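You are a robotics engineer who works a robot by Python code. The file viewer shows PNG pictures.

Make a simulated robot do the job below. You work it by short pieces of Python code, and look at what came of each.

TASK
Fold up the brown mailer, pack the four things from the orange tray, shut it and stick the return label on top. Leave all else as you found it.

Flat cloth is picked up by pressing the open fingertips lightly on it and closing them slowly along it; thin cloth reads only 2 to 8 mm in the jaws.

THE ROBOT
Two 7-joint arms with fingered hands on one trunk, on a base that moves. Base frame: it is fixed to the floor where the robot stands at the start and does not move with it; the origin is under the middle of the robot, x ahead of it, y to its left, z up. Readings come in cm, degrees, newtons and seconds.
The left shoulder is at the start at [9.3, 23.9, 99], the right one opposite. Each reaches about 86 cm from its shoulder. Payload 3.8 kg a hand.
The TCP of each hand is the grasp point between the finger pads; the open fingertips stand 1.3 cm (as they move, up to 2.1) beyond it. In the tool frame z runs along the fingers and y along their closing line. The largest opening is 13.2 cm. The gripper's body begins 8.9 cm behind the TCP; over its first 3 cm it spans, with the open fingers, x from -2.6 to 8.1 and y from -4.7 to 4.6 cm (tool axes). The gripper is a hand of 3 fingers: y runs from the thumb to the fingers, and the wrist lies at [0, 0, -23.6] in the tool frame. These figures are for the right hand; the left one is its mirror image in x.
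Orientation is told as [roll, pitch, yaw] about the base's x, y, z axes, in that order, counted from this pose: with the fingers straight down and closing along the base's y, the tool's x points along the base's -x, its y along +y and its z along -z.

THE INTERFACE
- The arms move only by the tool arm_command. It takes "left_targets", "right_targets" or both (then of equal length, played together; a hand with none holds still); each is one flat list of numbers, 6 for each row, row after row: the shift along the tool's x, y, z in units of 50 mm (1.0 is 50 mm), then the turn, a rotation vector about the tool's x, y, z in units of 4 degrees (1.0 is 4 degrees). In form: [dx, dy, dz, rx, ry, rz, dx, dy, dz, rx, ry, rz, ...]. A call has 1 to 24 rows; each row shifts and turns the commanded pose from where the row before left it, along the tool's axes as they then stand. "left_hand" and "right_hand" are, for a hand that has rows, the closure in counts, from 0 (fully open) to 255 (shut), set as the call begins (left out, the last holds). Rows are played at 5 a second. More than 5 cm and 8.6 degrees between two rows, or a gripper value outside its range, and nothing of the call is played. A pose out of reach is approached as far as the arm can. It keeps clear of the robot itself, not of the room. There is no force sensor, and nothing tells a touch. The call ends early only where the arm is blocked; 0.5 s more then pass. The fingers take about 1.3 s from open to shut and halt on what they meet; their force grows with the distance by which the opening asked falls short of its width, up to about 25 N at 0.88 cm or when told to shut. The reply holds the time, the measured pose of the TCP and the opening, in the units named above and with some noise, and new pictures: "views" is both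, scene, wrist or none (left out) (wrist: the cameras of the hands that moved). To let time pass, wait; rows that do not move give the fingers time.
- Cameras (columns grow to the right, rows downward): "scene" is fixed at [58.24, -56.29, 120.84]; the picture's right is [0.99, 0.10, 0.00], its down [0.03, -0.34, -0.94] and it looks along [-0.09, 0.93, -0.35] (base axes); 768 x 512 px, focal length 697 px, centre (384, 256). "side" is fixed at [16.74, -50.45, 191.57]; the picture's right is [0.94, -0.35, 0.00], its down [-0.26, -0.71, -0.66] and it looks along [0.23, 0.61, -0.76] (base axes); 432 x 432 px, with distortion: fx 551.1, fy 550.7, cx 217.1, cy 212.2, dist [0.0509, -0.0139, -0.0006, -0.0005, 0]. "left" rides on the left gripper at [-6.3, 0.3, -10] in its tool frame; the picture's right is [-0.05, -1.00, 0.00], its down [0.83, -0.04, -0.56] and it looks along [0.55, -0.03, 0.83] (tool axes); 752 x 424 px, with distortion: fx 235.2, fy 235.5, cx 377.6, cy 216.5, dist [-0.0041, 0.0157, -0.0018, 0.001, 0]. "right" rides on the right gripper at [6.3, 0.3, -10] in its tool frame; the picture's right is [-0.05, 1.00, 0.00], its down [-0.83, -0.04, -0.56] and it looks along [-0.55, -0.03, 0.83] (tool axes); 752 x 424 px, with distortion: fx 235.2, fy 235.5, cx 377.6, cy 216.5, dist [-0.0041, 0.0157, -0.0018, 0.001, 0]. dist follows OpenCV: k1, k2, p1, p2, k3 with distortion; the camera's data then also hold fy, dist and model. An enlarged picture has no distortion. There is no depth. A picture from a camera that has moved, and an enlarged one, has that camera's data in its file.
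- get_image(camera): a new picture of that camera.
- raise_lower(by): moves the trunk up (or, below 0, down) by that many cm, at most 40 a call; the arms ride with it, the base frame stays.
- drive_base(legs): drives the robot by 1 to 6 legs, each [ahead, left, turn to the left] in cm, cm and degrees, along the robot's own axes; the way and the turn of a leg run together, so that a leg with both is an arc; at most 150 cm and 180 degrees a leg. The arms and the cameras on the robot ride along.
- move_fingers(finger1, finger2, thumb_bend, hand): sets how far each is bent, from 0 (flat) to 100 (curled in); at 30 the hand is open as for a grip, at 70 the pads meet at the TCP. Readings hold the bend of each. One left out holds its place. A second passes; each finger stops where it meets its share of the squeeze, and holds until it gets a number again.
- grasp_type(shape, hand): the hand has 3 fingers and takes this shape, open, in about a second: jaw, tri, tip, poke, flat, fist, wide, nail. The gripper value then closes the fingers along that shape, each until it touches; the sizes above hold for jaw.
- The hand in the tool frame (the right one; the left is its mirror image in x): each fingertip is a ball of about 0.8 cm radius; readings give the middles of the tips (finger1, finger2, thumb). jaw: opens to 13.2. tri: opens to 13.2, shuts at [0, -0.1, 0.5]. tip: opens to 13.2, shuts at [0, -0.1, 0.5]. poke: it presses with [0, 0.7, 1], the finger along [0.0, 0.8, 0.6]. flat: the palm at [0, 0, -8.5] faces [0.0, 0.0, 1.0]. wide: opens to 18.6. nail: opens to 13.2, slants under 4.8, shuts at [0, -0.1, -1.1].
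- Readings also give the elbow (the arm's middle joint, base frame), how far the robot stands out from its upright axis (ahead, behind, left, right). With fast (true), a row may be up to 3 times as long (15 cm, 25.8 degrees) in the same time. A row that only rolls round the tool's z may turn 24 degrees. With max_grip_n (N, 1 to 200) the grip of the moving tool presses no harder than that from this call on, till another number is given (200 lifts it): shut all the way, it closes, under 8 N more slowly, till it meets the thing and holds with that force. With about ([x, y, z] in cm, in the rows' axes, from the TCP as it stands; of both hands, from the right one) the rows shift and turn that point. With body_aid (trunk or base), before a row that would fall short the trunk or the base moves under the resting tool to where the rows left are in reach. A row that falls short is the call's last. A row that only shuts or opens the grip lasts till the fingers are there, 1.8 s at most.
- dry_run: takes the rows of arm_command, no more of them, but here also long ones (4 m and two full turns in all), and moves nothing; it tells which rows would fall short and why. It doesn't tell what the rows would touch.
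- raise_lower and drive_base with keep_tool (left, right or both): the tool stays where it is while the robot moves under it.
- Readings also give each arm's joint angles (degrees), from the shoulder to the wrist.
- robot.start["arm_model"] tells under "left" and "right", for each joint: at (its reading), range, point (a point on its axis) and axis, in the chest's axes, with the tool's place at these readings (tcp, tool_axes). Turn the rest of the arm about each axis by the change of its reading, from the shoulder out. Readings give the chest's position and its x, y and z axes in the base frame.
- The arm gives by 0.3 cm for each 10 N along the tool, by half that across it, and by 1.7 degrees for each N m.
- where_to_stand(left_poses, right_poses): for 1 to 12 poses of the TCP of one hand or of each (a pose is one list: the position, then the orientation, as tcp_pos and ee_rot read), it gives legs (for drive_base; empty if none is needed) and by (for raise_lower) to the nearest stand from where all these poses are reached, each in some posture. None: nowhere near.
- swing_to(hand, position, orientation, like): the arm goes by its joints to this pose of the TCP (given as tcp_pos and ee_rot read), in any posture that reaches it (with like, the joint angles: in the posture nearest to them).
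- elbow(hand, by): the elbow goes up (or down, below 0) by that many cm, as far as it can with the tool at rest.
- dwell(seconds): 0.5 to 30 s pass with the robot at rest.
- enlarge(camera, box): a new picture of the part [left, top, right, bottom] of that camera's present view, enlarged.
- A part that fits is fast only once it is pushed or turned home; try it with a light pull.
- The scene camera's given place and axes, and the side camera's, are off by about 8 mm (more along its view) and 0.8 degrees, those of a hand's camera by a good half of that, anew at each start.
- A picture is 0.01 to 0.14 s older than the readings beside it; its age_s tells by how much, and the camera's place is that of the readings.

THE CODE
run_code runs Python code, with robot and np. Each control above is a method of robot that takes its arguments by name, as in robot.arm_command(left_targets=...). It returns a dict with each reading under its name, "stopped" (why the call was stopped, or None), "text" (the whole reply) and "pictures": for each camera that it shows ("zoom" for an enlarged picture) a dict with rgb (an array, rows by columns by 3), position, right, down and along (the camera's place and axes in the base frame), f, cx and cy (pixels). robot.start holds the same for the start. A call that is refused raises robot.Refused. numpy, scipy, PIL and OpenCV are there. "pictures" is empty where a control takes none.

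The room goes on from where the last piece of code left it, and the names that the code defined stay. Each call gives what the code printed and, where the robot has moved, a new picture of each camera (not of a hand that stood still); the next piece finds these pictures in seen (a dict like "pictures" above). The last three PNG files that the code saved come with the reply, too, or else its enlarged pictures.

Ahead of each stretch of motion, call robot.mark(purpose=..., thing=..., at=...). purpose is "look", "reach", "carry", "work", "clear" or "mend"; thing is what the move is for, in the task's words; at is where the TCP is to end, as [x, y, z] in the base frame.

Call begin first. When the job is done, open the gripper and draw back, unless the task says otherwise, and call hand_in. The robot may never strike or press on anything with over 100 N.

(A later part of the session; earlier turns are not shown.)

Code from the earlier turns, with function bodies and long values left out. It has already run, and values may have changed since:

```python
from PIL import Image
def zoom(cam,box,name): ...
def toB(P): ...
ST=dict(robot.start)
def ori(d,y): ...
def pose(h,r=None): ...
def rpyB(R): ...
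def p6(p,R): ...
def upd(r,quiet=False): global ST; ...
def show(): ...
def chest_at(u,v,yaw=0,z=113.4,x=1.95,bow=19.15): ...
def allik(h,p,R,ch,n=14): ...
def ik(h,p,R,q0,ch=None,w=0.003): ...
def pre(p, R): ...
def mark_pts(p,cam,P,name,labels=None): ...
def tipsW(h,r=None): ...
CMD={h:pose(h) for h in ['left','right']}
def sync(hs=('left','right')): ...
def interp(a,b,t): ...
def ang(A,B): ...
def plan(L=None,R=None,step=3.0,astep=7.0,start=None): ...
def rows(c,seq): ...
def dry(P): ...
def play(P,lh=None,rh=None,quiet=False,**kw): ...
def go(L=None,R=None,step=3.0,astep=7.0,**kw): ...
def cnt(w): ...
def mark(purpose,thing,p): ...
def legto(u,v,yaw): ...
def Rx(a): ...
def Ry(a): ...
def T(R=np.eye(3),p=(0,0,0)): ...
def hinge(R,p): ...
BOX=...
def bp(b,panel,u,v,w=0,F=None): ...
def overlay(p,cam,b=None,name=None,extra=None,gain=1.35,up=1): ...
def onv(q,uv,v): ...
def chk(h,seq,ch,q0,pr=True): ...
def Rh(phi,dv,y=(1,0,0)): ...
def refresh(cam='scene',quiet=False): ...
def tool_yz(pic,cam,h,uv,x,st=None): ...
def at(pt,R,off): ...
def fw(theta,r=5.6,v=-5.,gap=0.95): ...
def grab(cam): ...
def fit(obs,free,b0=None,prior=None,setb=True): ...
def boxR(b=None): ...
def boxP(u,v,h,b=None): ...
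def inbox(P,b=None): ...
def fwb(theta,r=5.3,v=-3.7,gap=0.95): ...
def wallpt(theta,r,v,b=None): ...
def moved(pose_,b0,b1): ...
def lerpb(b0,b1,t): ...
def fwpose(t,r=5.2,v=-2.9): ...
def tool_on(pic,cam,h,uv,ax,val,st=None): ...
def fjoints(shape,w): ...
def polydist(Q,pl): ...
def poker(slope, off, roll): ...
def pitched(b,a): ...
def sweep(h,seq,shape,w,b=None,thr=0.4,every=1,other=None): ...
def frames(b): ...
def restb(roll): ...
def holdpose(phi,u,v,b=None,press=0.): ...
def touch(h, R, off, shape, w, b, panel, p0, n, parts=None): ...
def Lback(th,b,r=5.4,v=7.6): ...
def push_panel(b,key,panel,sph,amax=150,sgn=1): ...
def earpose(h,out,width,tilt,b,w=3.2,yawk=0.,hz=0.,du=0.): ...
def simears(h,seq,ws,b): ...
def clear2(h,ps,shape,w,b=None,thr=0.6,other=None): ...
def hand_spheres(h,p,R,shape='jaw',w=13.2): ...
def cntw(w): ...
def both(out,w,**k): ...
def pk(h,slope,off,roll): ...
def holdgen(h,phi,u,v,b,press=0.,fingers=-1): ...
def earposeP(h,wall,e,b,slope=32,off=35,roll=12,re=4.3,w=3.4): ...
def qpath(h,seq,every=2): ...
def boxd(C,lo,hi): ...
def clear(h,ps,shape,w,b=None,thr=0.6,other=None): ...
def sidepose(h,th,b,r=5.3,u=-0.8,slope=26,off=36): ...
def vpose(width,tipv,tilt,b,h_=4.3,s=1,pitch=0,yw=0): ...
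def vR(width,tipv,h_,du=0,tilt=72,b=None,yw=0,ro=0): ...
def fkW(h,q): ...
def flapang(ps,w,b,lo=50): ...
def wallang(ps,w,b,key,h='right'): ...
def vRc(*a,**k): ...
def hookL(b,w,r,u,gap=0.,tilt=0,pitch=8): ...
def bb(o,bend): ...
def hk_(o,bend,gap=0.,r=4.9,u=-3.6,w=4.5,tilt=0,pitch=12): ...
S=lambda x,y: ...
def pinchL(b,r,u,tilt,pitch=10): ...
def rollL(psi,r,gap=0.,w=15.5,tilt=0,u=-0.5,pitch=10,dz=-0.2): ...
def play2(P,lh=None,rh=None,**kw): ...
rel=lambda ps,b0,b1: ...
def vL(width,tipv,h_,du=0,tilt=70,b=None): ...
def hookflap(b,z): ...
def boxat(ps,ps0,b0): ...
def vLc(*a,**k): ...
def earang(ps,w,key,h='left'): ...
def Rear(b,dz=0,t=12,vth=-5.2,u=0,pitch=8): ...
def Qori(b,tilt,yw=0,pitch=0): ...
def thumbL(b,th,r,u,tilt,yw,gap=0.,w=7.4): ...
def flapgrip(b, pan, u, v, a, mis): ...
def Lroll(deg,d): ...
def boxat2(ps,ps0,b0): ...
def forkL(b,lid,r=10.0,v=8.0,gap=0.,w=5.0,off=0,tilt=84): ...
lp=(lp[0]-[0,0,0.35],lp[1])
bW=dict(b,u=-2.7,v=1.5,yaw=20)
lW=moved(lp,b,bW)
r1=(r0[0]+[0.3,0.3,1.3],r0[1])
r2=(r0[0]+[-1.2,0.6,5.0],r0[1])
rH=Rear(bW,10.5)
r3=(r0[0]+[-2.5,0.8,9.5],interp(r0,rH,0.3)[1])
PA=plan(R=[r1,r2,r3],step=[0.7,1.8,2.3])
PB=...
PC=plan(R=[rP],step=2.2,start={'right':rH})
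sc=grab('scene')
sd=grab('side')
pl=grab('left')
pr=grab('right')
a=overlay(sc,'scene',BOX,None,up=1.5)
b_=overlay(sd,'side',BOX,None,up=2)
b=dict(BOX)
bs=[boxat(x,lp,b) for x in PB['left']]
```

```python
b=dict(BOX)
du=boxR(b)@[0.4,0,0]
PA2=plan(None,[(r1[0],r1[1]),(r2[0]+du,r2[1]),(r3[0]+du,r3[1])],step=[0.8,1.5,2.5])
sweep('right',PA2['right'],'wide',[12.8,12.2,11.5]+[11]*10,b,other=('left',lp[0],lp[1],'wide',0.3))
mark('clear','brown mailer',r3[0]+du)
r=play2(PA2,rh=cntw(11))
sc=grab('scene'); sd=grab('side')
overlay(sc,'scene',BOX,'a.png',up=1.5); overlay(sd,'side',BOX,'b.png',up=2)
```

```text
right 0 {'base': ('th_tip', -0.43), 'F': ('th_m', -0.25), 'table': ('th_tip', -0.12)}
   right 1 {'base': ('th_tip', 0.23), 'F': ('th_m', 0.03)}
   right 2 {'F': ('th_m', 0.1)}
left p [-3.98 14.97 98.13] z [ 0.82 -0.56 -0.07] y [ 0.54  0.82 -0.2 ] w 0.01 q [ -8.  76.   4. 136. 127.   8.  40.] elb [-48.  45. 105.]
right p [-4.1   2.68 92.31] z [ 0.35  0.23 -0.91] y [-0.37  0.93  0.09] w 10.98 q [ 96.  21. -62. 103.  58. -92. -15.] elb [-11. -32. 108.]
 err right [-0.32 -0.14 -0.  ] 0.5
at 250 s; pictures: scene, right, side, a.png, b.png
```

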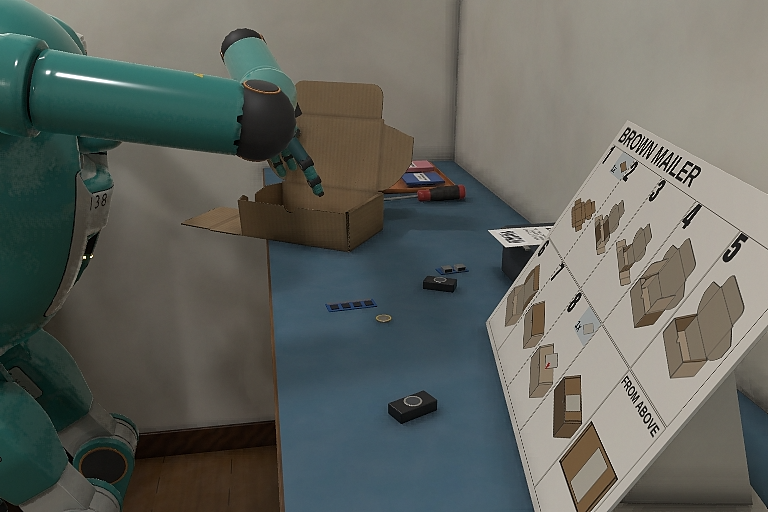

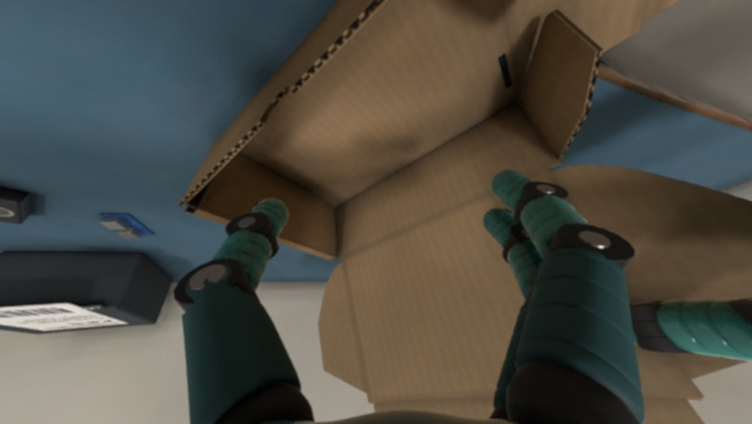

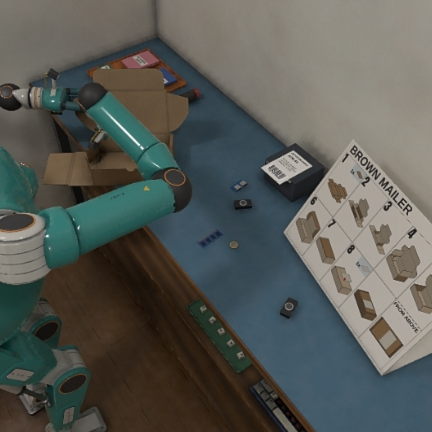

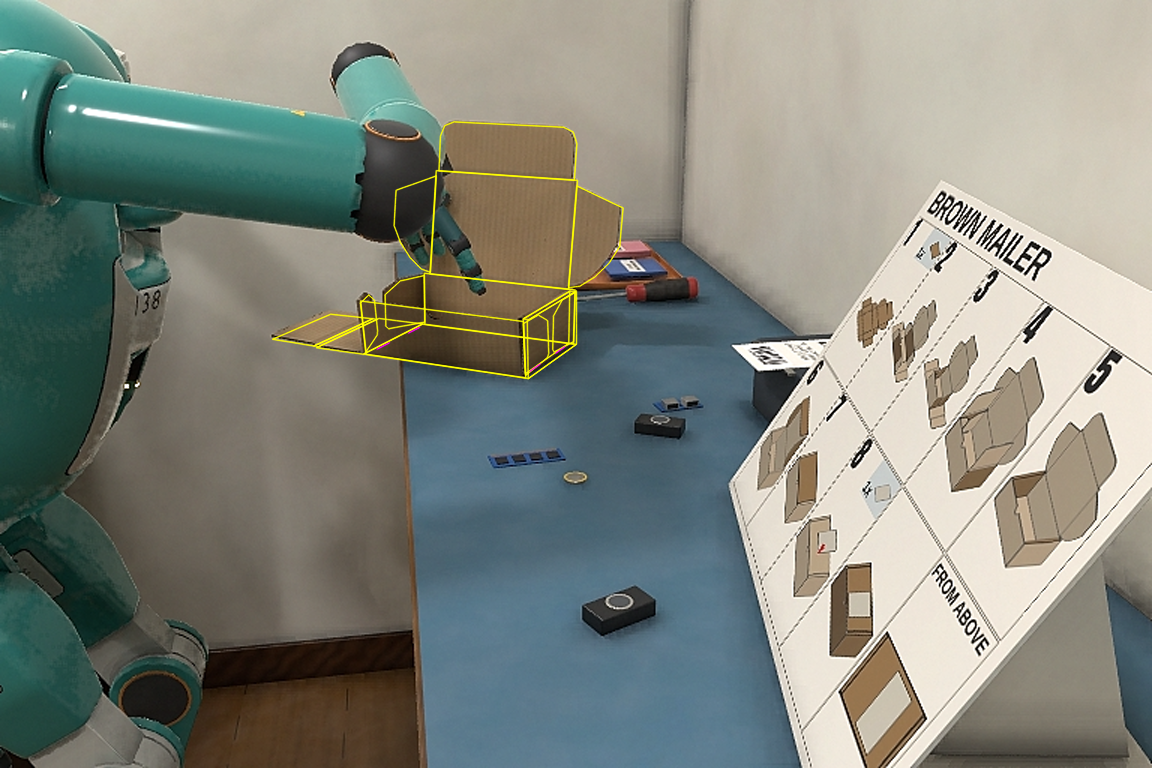

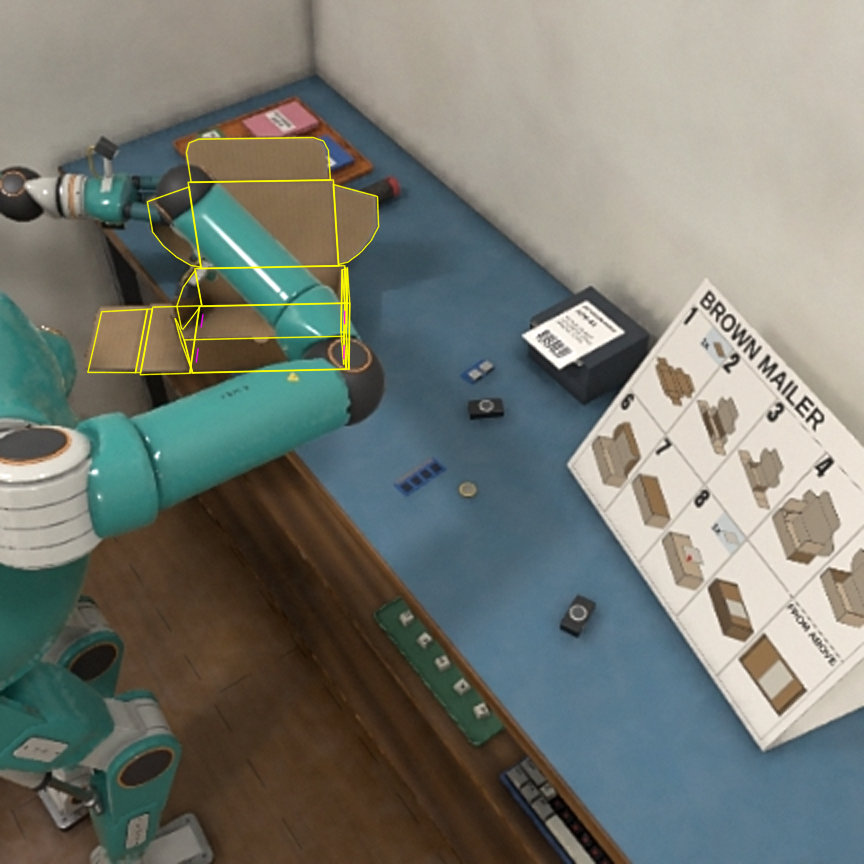

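```python
n=len(PB['left'])
PB2={'left':PB['left'],'right':[interp(CMD['right'],rH,min(1,(i+1)/(n-1))) for i in range(n)]}
bs=[boxat(x,lp,BOX) for x in PB2['left']]
sweep('right',PB2['right'],'wide',11,bs,thr=1.5,other=[('left',x[0],x[1],'wide',0.3) for x in PB['left']])
mark('carry','brown mailer',PB2['left'][-1][0])
r=play2(PB2)
sc=grab('scene'); sd=grab('side'); pr=grab('right'); pl=grab('left')
overlay(sc,'scene',bW,'a.png',up=2); overlay(sd,'side',bW,'b.png',up=2); overlay(pr,'right',bW,'c.png',up=2)
```

```text
right 3 {'other': ('f2_m', 2.9)}
   right 4 {'other': ('f2_d', 2.76)}
   right 5 {'other': ('f2_d', 2.68)}
   right 6 {'other': ('f2_d', 2.69)}
   right 7 {'other': ('f2_d', 2.64)}
   right 8 {'other': ('f2_d', 2.5)}
   right 9 {'other': ('f2_d', 2.34)}
   right 10 {'other': ('f2_d', 2.3)}
   right 11 {'other': ('f2_d', 2.42)}
   right 12 {'other': ('f2_d', 2.23)}
left p [ 3.25 12.34 98.38] z [ 0.33 -0.94 -0.07] y [ 0.92  0.34 -0.2 ] w 0.01 q [ 31.  58.  -3.  95. 136. -58.  27.] elb [-34.  40.  96.]
right p [-4.42  6.42 94.22] z [ 0.06  0.24 -0.97] y [-0.34  0.92  0.21] w 10.98 q [ 99.  14. -55.  84.  74. -93. -24.] elb [-11. -28. 109.]
 err left [ 0.19 -0.19  0.42] 0.3
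 err right [-0.2   0.02  0.03] 0.3
at 253 s; pictures: scene, right, left, side, a.png, b.png, c.png
```

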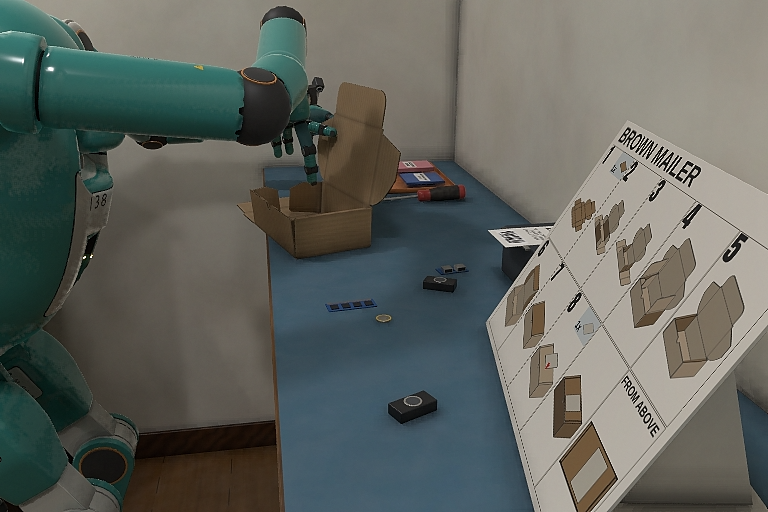

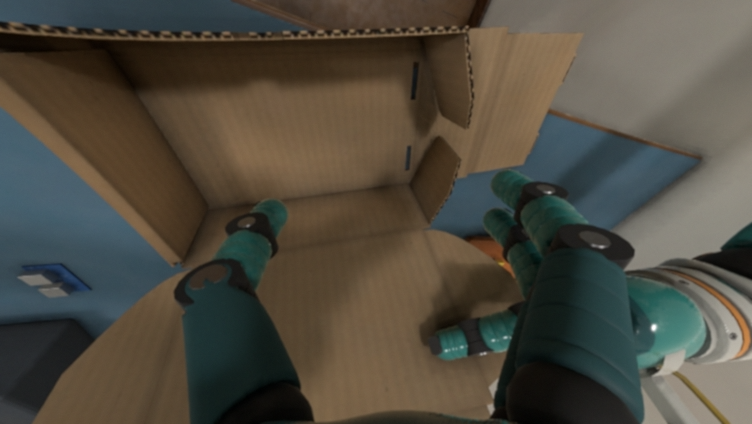

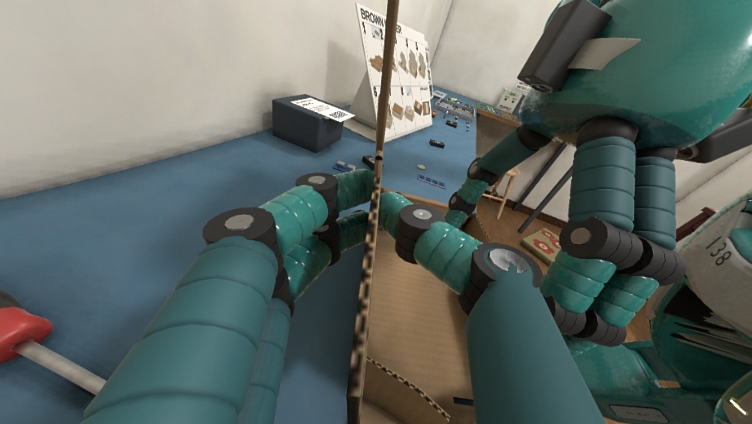

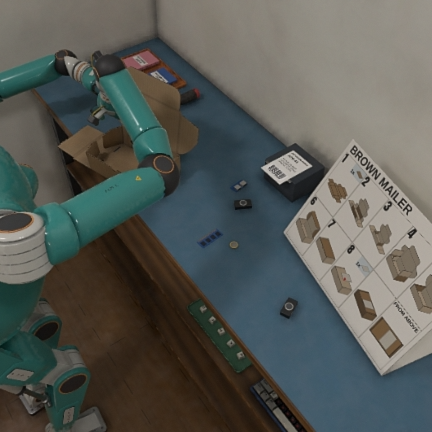

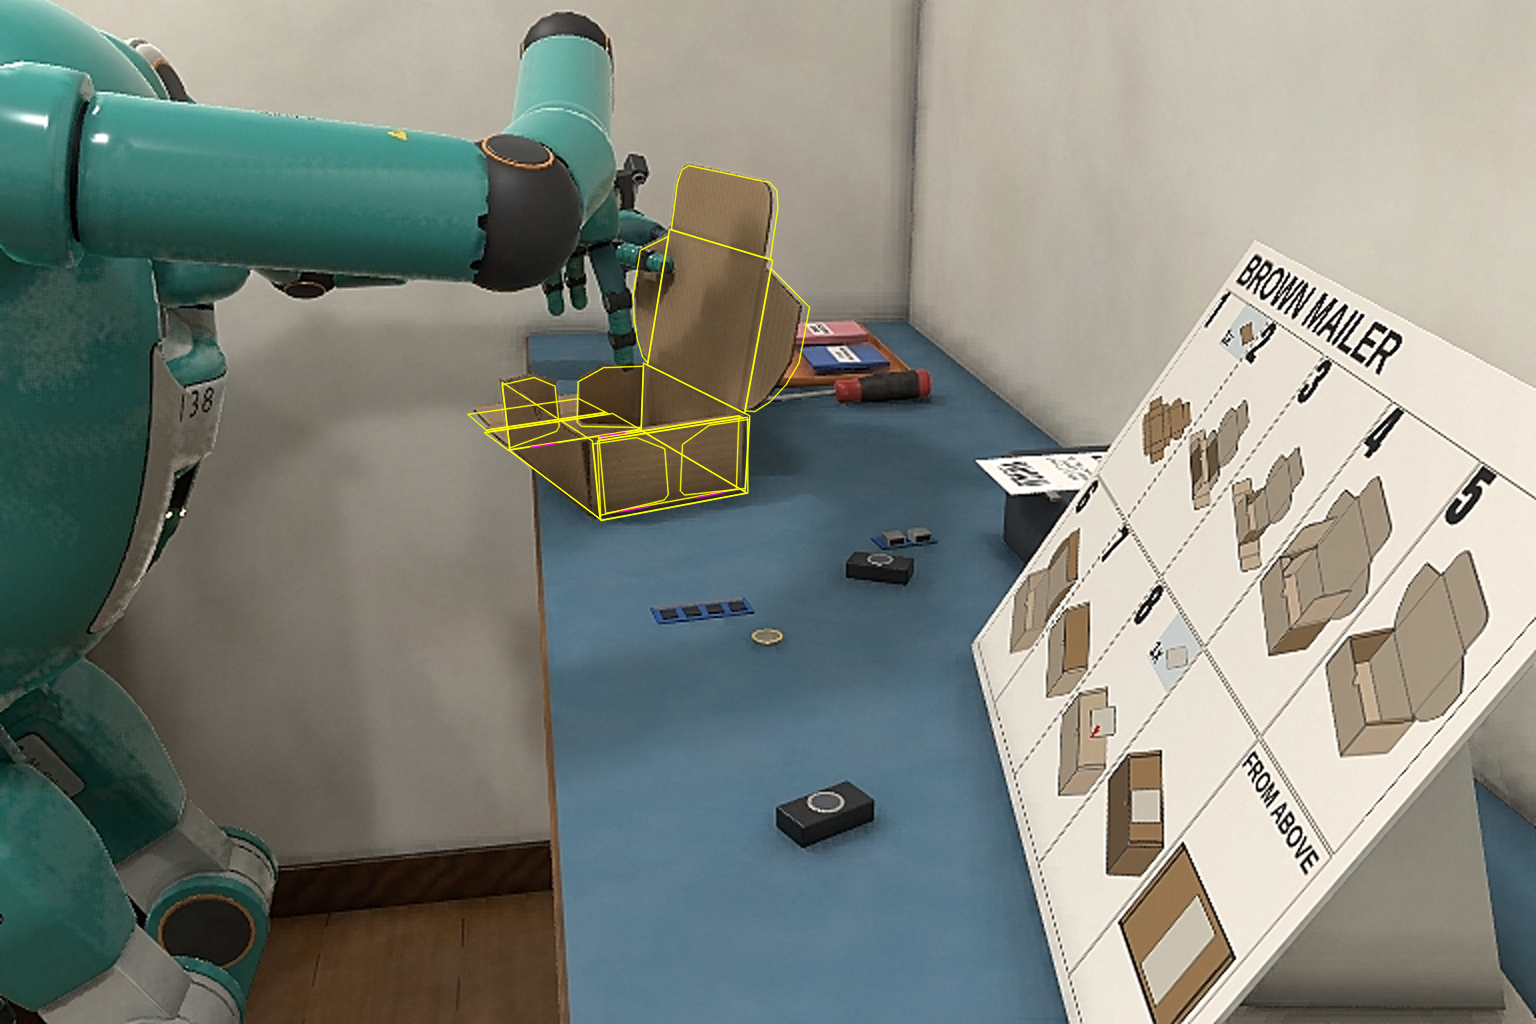

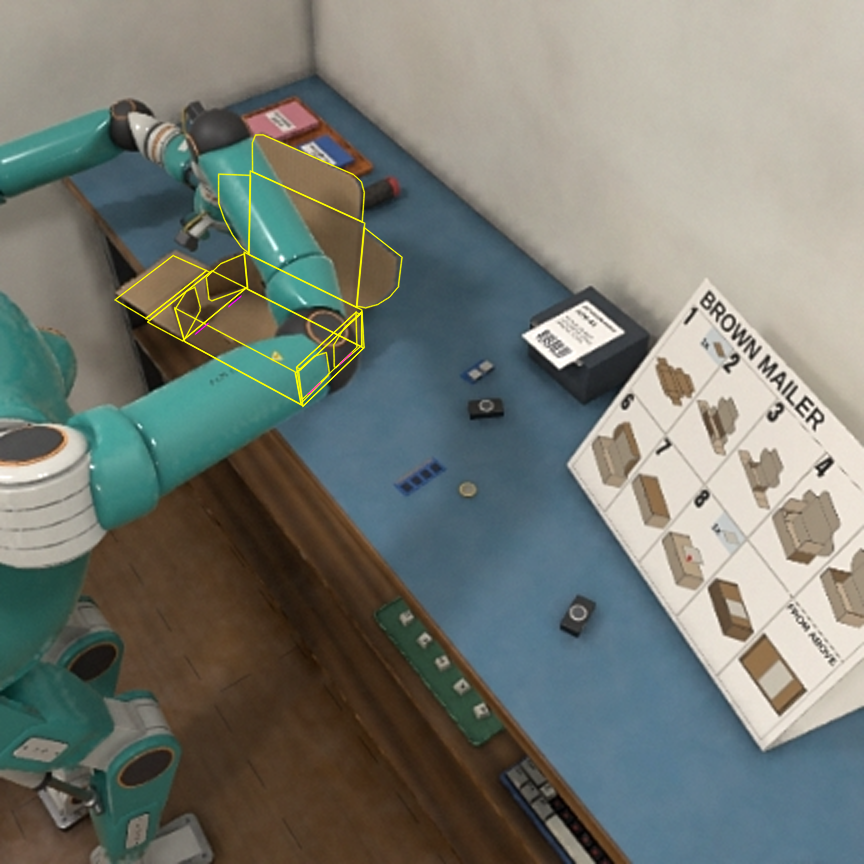

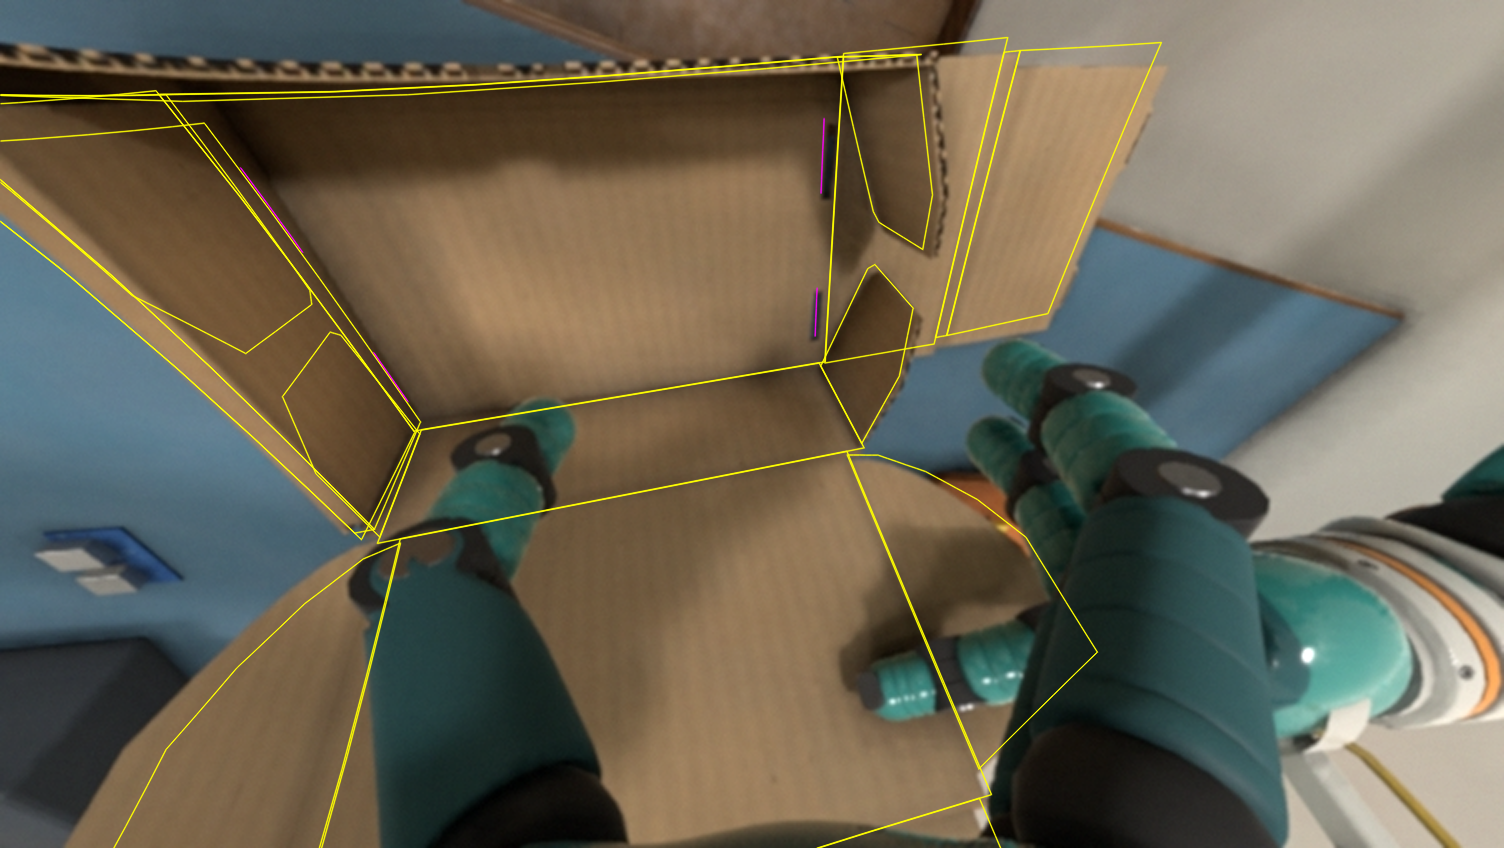

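```python
obs=[(pr,'right','base',(-4.87,10.15),S(834,125)),(pr,'right','base',(-2.15,10.15),S(825,197)),(pr,'right','base',(2.15,10.15),S(816,290)),(pr,'right','base',(4.87,10.15),S(814,339)),
(pr,'right','iL',(-6.05,24.7),S(1166,67)),(pr,'right','iL',(6.05,24.7),S(1048,329)),(pr,'right','F',(-13.35,10.5,0),S(933,55)),(pr,'right','eFL',(-11.4,16.7,0),S(935,255)),(pr,'right','eBL',(11.4,16.7,0),S(920,320)),(pr,'right','eBL',(7.4,16.7,0),S(877,265)),
(pr,'right','oR',(6.78,-17.55,0),S(347,532)),
(sc,'scene','base',(-6.78,-10.9,-0.1),S(593,515)),(sc,'scene','base',(6.78,-10.9,-0.1),S(742,491)),(sc,'scene','oR',(-6.78,-17.55,0),S(588,440))]
b=fit(obs,['u','v','yaw','z','pitch','roll','F','oL','eFL','eBL'],bW,setb=False)
overlay(sc,'scene',b,'a.png',up=2); overlay(pr,'right',b,'c.png',up=2)
```

```text
{'u': np.float64(-2.88), 'v': np.float64(1.6), 'yaw': np.float64(17.91), 'z': np.float64(82.34), 'pitch': np.float64(-0.17), 'roll': np.float64(-0.33), 'F': np.float64(85.72), 'oL': np.float64(1.15), 'eFL': np.float64(68.11), 'eBL': np.float64(68.67)} res cm [0.12 0.05 0.13 0.06 0.09 0.07 0.1  0.13 0.24 0.3  0.12 0.27 0.09 0.22]
at 253 s; pictures: a.png, c.png
```

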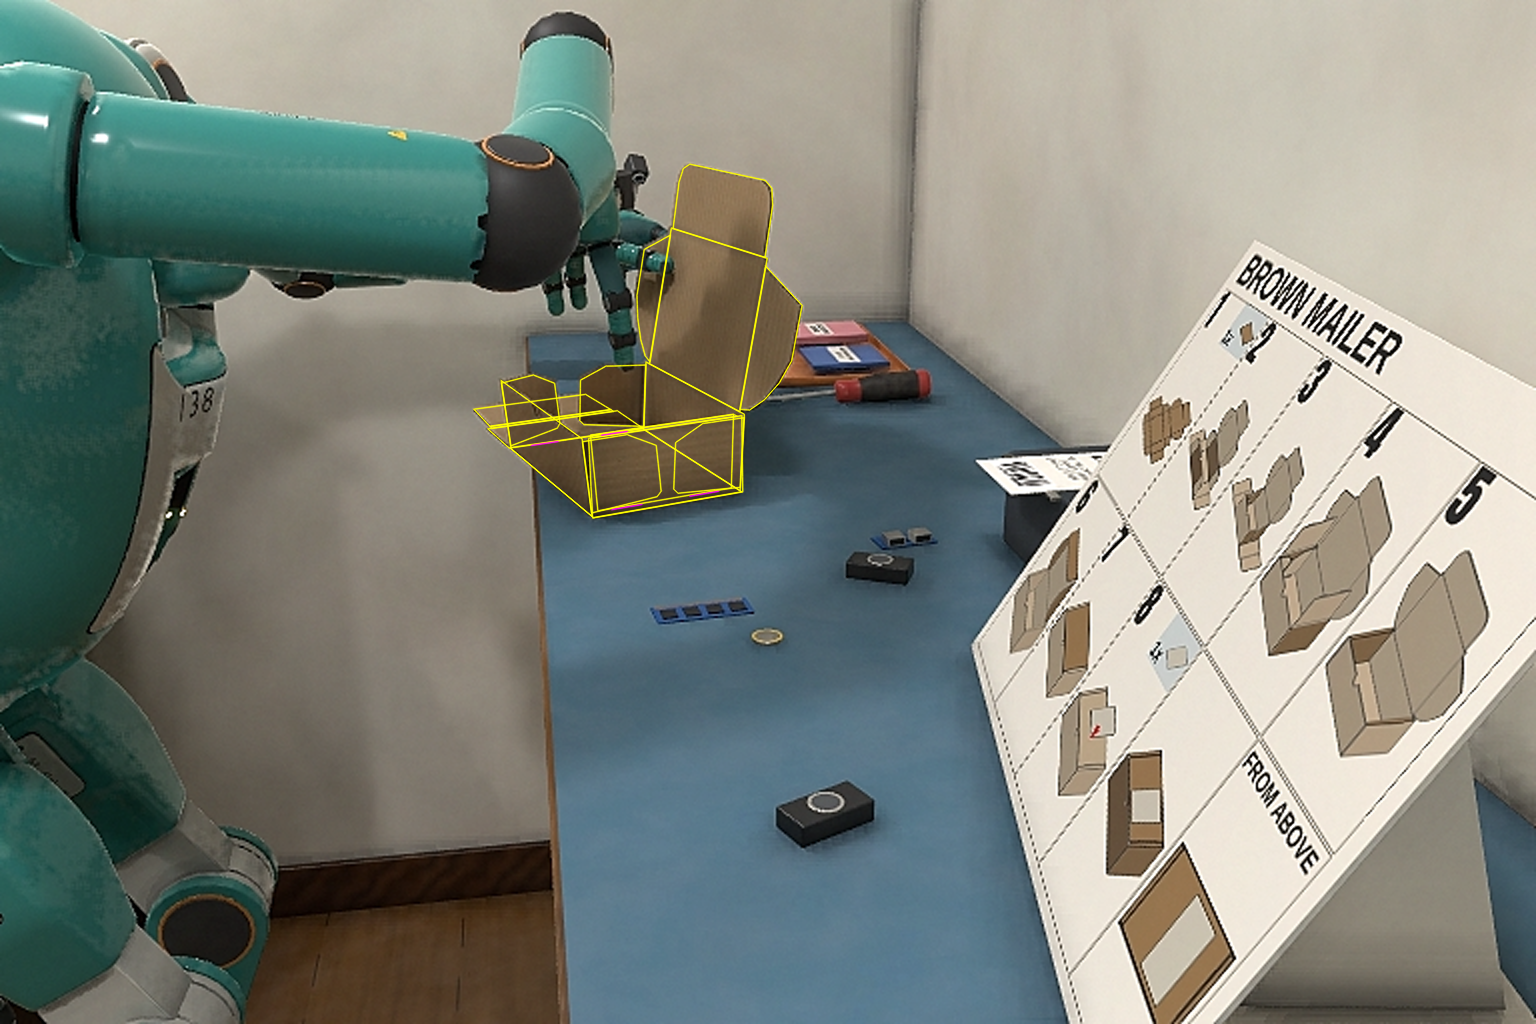

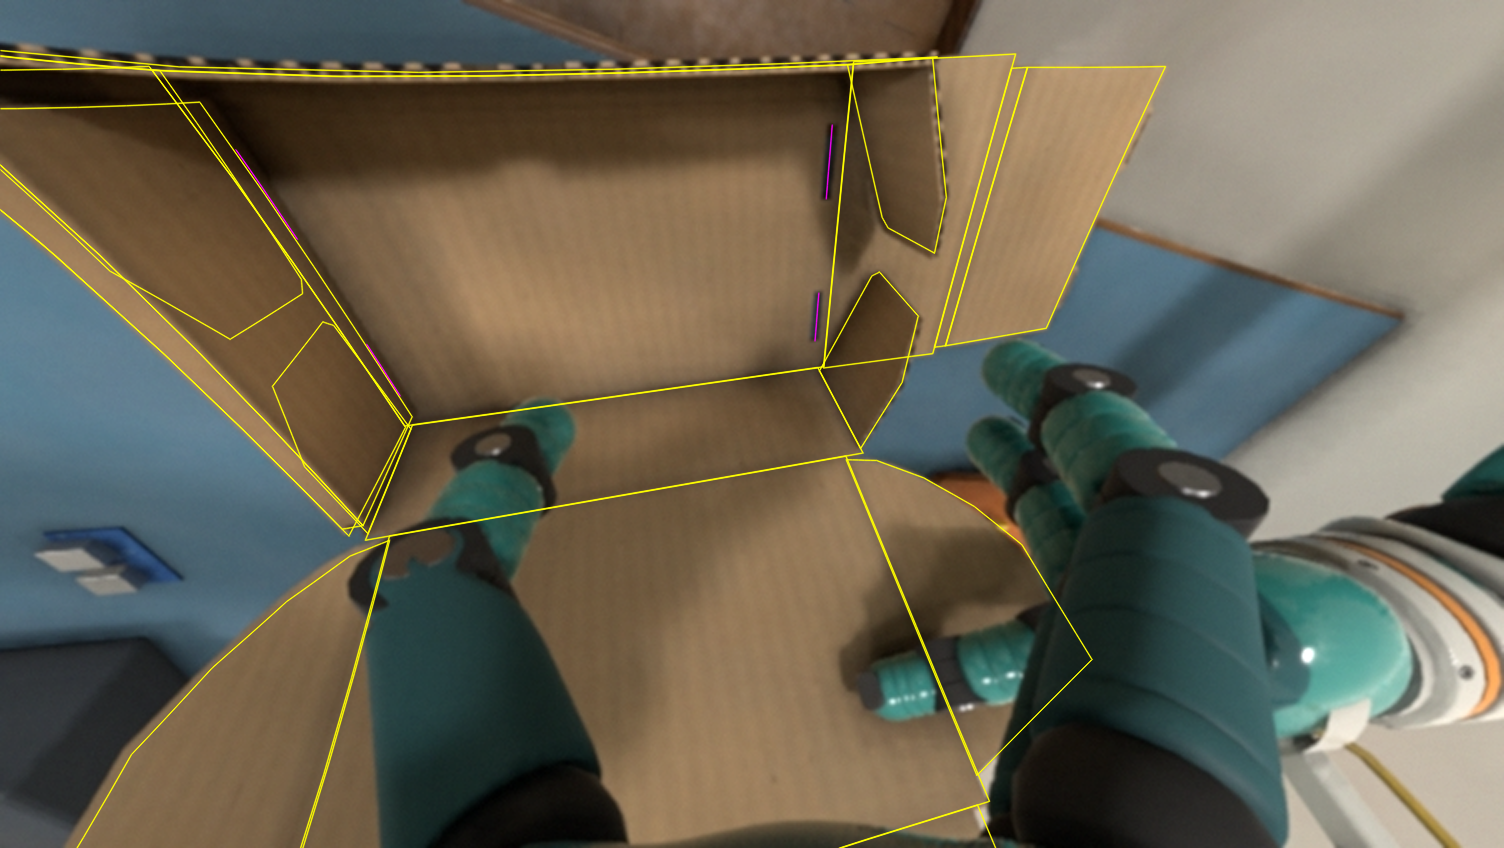

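```python
b=dict(b,z=82.2,pitch=0,roll=0,oL=0.); BOX.update(b)
cR=np.array([0.2,0.05,0])
def RE(dz,**k):
    p,R=Rear(b,dz,**k); return p+cR,R
lD=(CMD['left'][0]+[0,0,-0.3],CMD['left'][1])
P1=plan([lD,None,None],[RE(2.8),RE(0.4),RE(-0.85)],step=[2.0,1.2,0.6])
print(len(P1['right']))
sweep('right',[(p-cR,R) for p,R in P1['right']],'wide',[14,17]+[18.5]*12,b,thr=0.8,other=('left',lD[0],lD[1],'wide',0.3))
qpath('right',P1['right'])
C,r_,N=hand_spheres('right',*Rear(b,0),'wide',18.5); Q=inbox(C,b)
for n,q in zip(N,Q):
    if n.endswith('tip') or n in('cam',): print(n,q)
F=frames(b); print(inbox(bp(b,'eFL',-11.4,16.7),b),inbox(bp(b,'eFL',-7.4,16.7),b),inbox(bp(b,'eBL',11.4,16.7),b),inbox(bp(b,'eBL',7.4,16.7),b))
```

```text
9
   right 0 {'other': ('f2_m', 2.6)}
   right 1 {'other': ('f2_m', 2.56)}
   right 5 {'base': ('th_tip', 0.08), 'eBL': ('f2_d', 0.7), 'eFL': ('f1_d', 0.34), 'table': ('th_tip', 0.39)}
   right 6 {'base': ('th_tip', -0.33), 'eBL': ('f2_d', 0.37), 'eFL': ('f1_d', 0.0), 'table': ('th_tip', -0.02)}
   right 7 {'base': ('th_tip', -0.75), 'eBL': ('f2_d', 0.02), 'eFL': ('f1_d', -0.31), 'table': ('th_tip', -0.44)}
   right 8 {'base': ('th_tip', -0.71), 'eBL': ('f2_d', -0.31), 'eFL': ('f1_d', -0.55), 'table': ('th_tip', -0.86)}
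right q min [ 90.  12. -63.  80.  65. -91. -25.] max [ 98.  14. -56.  83.  72. -83. -24.] err 0.0 elbow z min 103.0 v ext 28.0
f1_tip [-1.12 14.73  4.64]
f2_tip [ 1.26 14.66  4.97]
th_tip [ 0.07 -4.97  0.62]
cam [-4.93  3.13 12.3 ]
cam [-6.35  3.13 12.3 ]
cam [-7.75  3.3  11.51]
cam [-8.57  2.99 12.98]
[-1.31 12.81  5.12] [-1.02 12.81  1.13] [ 1.28 12.76  5.11] [ 0.99 12.76  1.12]
at 253 s; pictures: none, as the robot has not moved
```

```python
mark('reach','left ears of the brown mailer',P1['right'][-1][0])
r=play2(P1,rh=0)
print(ST['right_fingertips'],ST['right_bend']); print(inbox(tipsW('right'),b))
pr=grab('right'); overlay(pr,'right',b,'c.png',up=2)
```

```text
left p [ 3.23 12.35 98.34] z [ 0.33 -0.94 -0.07] y [ 0.92  0.34 -0.2 ] w 0.01 q [ 31.  58.  -3.  95. 136. -58.  27.] elb [-34.  40.  96.]
right p [-4.17  6.65 83.45] z [ 0.08  0.23 -0.97] y [-0.31  0.93  0.19] w 18.56 q [ 90.  11. -62.  80.  65. -84. -25.] elb [-12. -28. 103.]
 err left [ 0.16 -0.18  0.68] 0.5
 err right [-0.15  0.05  0.61] 1.0
[[1.17, 10.48, -1.4], [-1.2, 10.22, -1.29], [-0.02, -10.32, -1.62]] [0.0, 2.0, 0.0]
[[-1.09 15.24  4.47]
 [ 1.27 14.95  4.66]
 [ 0.17 -5.23  0.82]]
at 255 s; pictures: scene, right, side, c.png
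```

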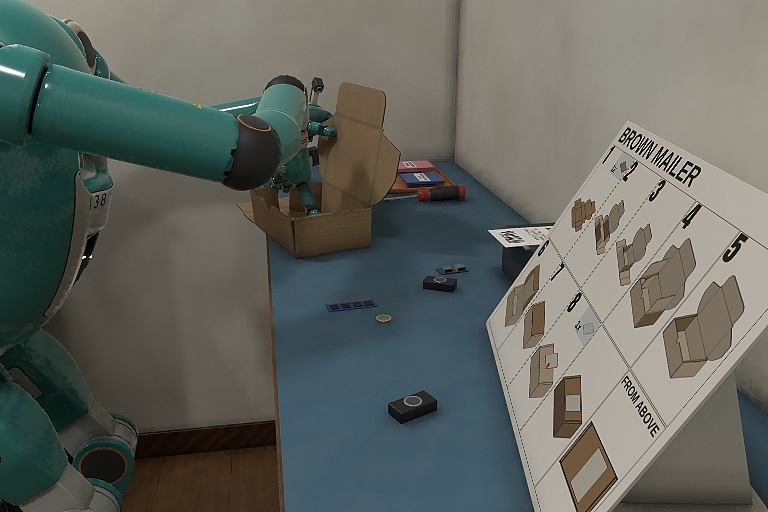

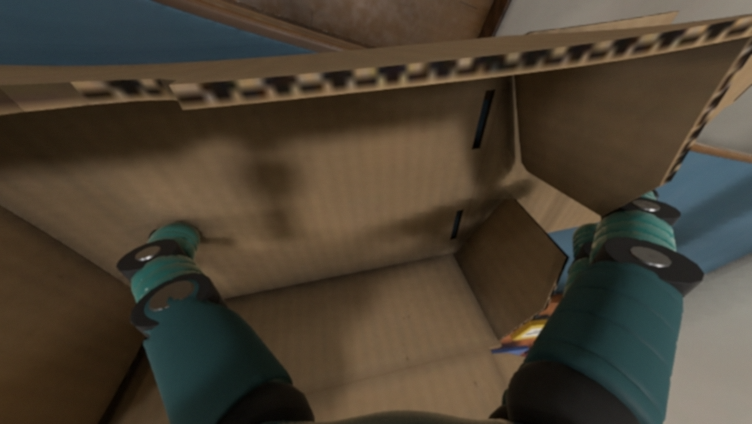

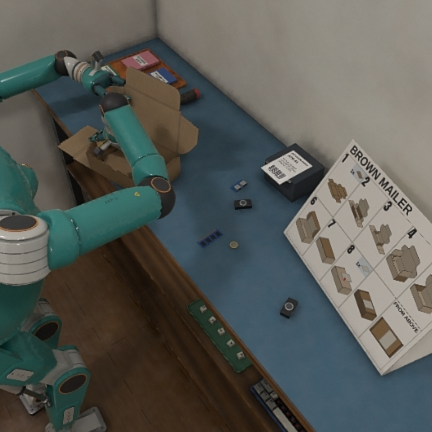

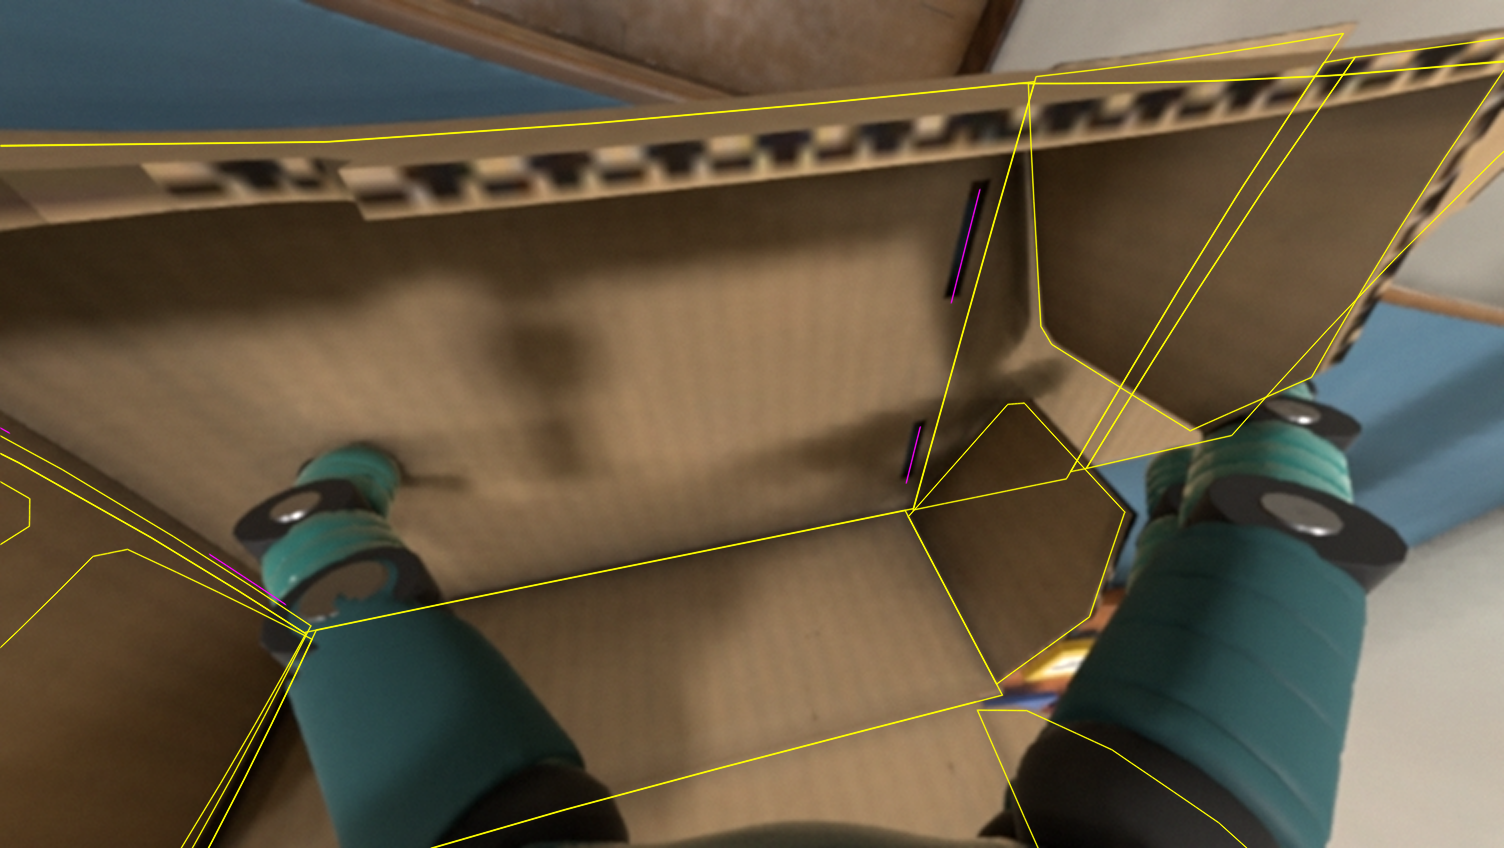

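```python
mark('work','left ears of the brown mailer',CMD['right'][0])
r=upd(robot.move_fingers(finger1=49,finger2=49,hand='right'))
print(ST['right_fingertips'],ST['right_bend']); print(inbox(tipsW('right'),b))
pr=grab('right'); overlay(pr,'right',dict(b,eFL=108,eBL=108),'c.png',up=2)
```

```text
left p [ 3.23 12.35 98.34] z [ 0.33 -0.94 -0.07] y [ 0.92  0.34 -0.2 ] w 0.01 q [ 31.  58.  -3.  95. 136. -58.  27.] elb [-34.  40.  96.]
right p [-4.08  6.68 83.54] z [ 0.07  0.23 -0.97] y [-0.3   0.93  0.2 ] w 18.69 q [ 90.  12. -62.  80.  65. -84. -24.] elb [-12. -28. 103.]
[[1.29, 9.95, -1.03], [-1.17, 5.31, 1.02], [-0.02, -10.16, -1.63]] [5.0, 42.0, 0.0]
[[-0.95 14.79  4.16]
 [ 1.75 10.57  1.58]
 [ 0.17 -5.07  0.88]]
at 257 s; pictures: scene, side, c.png
```

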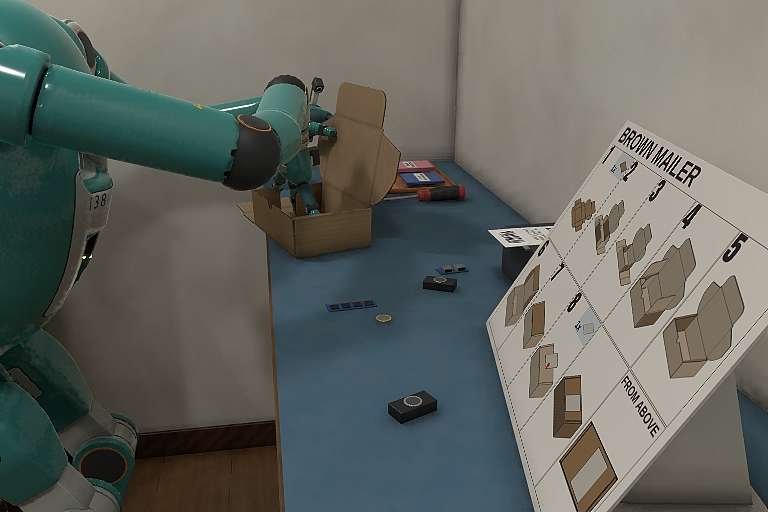

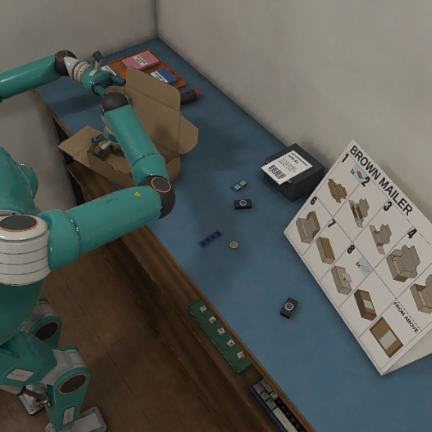

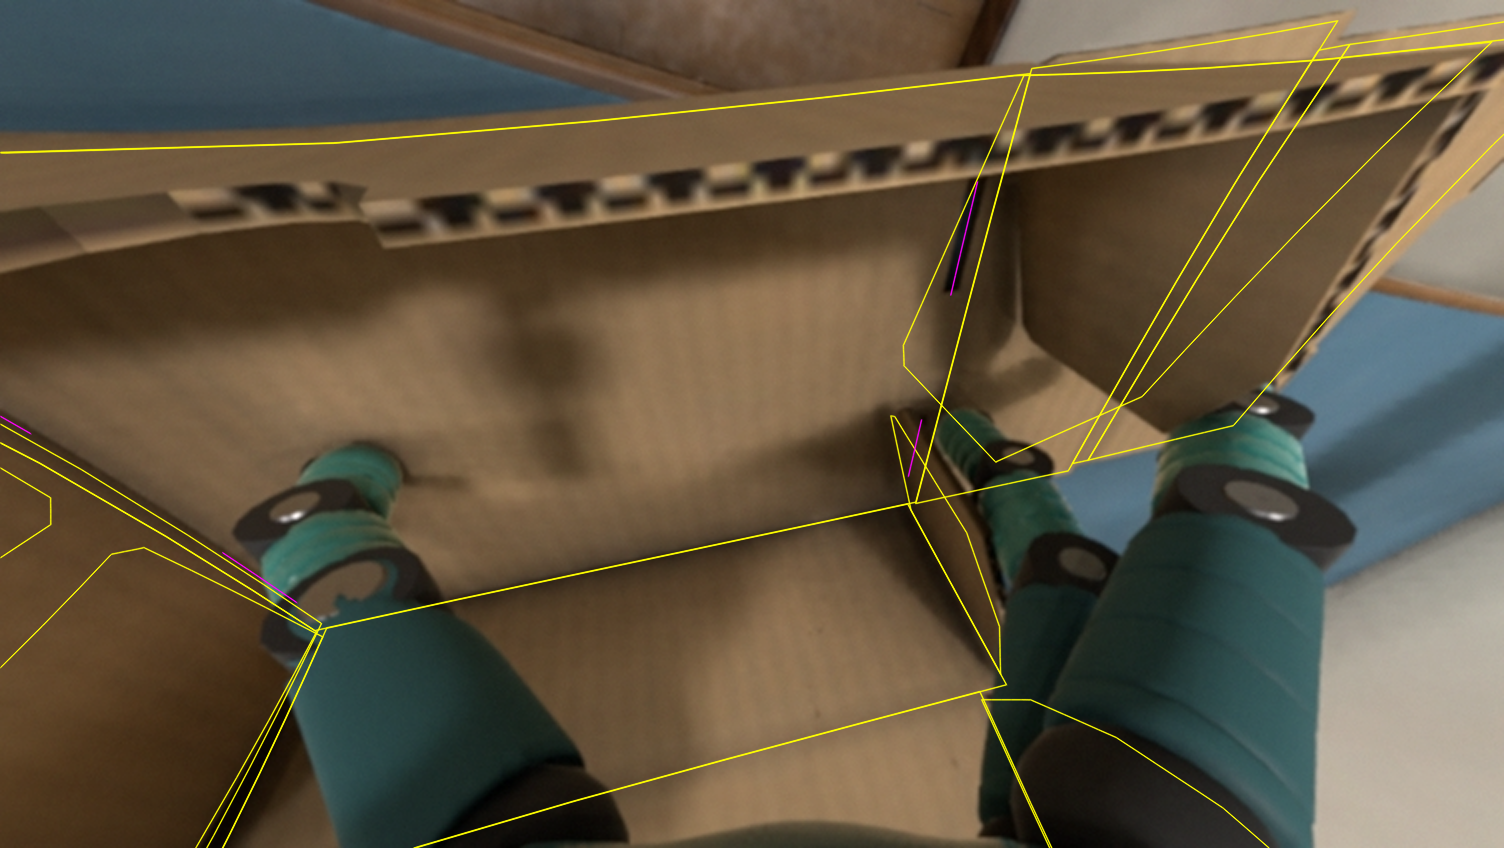

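```python
zoom('right',[500,80,752,300],'a.png'); zoom('scene',[230,160,330,240],'b.png'); zoom('side',[60,110,140,190],'c.png')
```

```text
at 257 s; pictures: a.png, b.png, c.png
```

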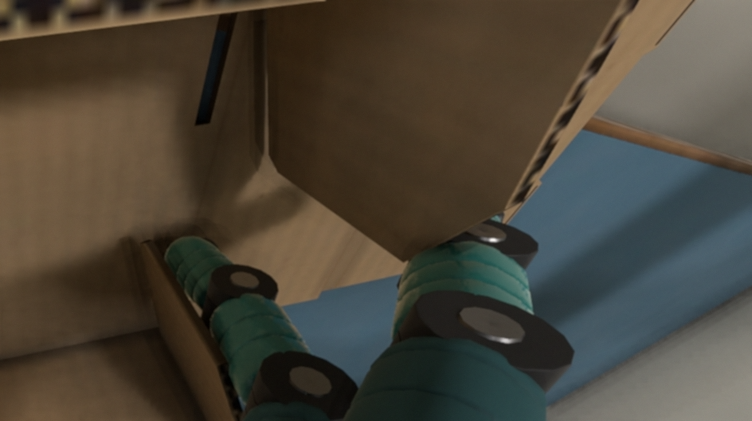

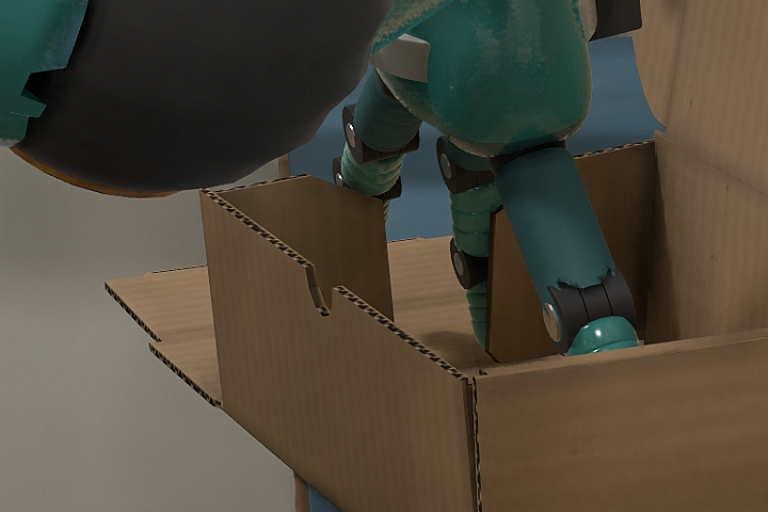

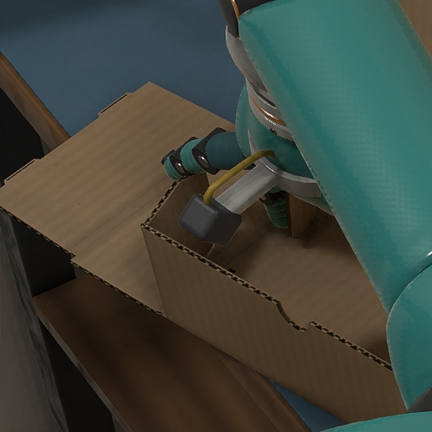

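```python
tg=RE(-0.85,t=16)
mark('work','left ears of the brown mailer',tg[0])
r=play2(plan(None,[tg],step=0.5,astep=2))
print(ST['right_fingertips'],ST['right_bend']); print(inbox(tipsW('right'),b))
pr=grab('right'); overlay(pr,'right',dict(b,eFL=108,eBL=108),'c.png',up=2)
```

```text
left p [ 3.24 12.36 98.35] z [ 0.33 -0.94 -0.07] y [ 0.92  0.33 -0.2 ] w 0.01 q [ 31.  58.  -3.  95. 136. -58.  27.] elb [-34.  40.  96.]
right p [-4.17  6.58 84.08] z [ 0.06  0.28 -0.96] y [-0.3   0.92  0.25] w 18.1 q [ 90.  13. -62.  82.  66. -82. -25.] elb [-12. -29. 103.]
 err right [-0.16  0.04  0.52] 1.8
[[1.23, 9.35, -0.39], [-1.22, 5.43, 0.7], [-0.02, -10.16, -1.63]] [11.0, 42.0, 0.0]
[[-0.99 14.14  4.38]
 [ 1.6  10.53  2.72]
 [ 0.12 -5.11  0.94]]
at 258 s; pictures: scene, right, side, c.png
```

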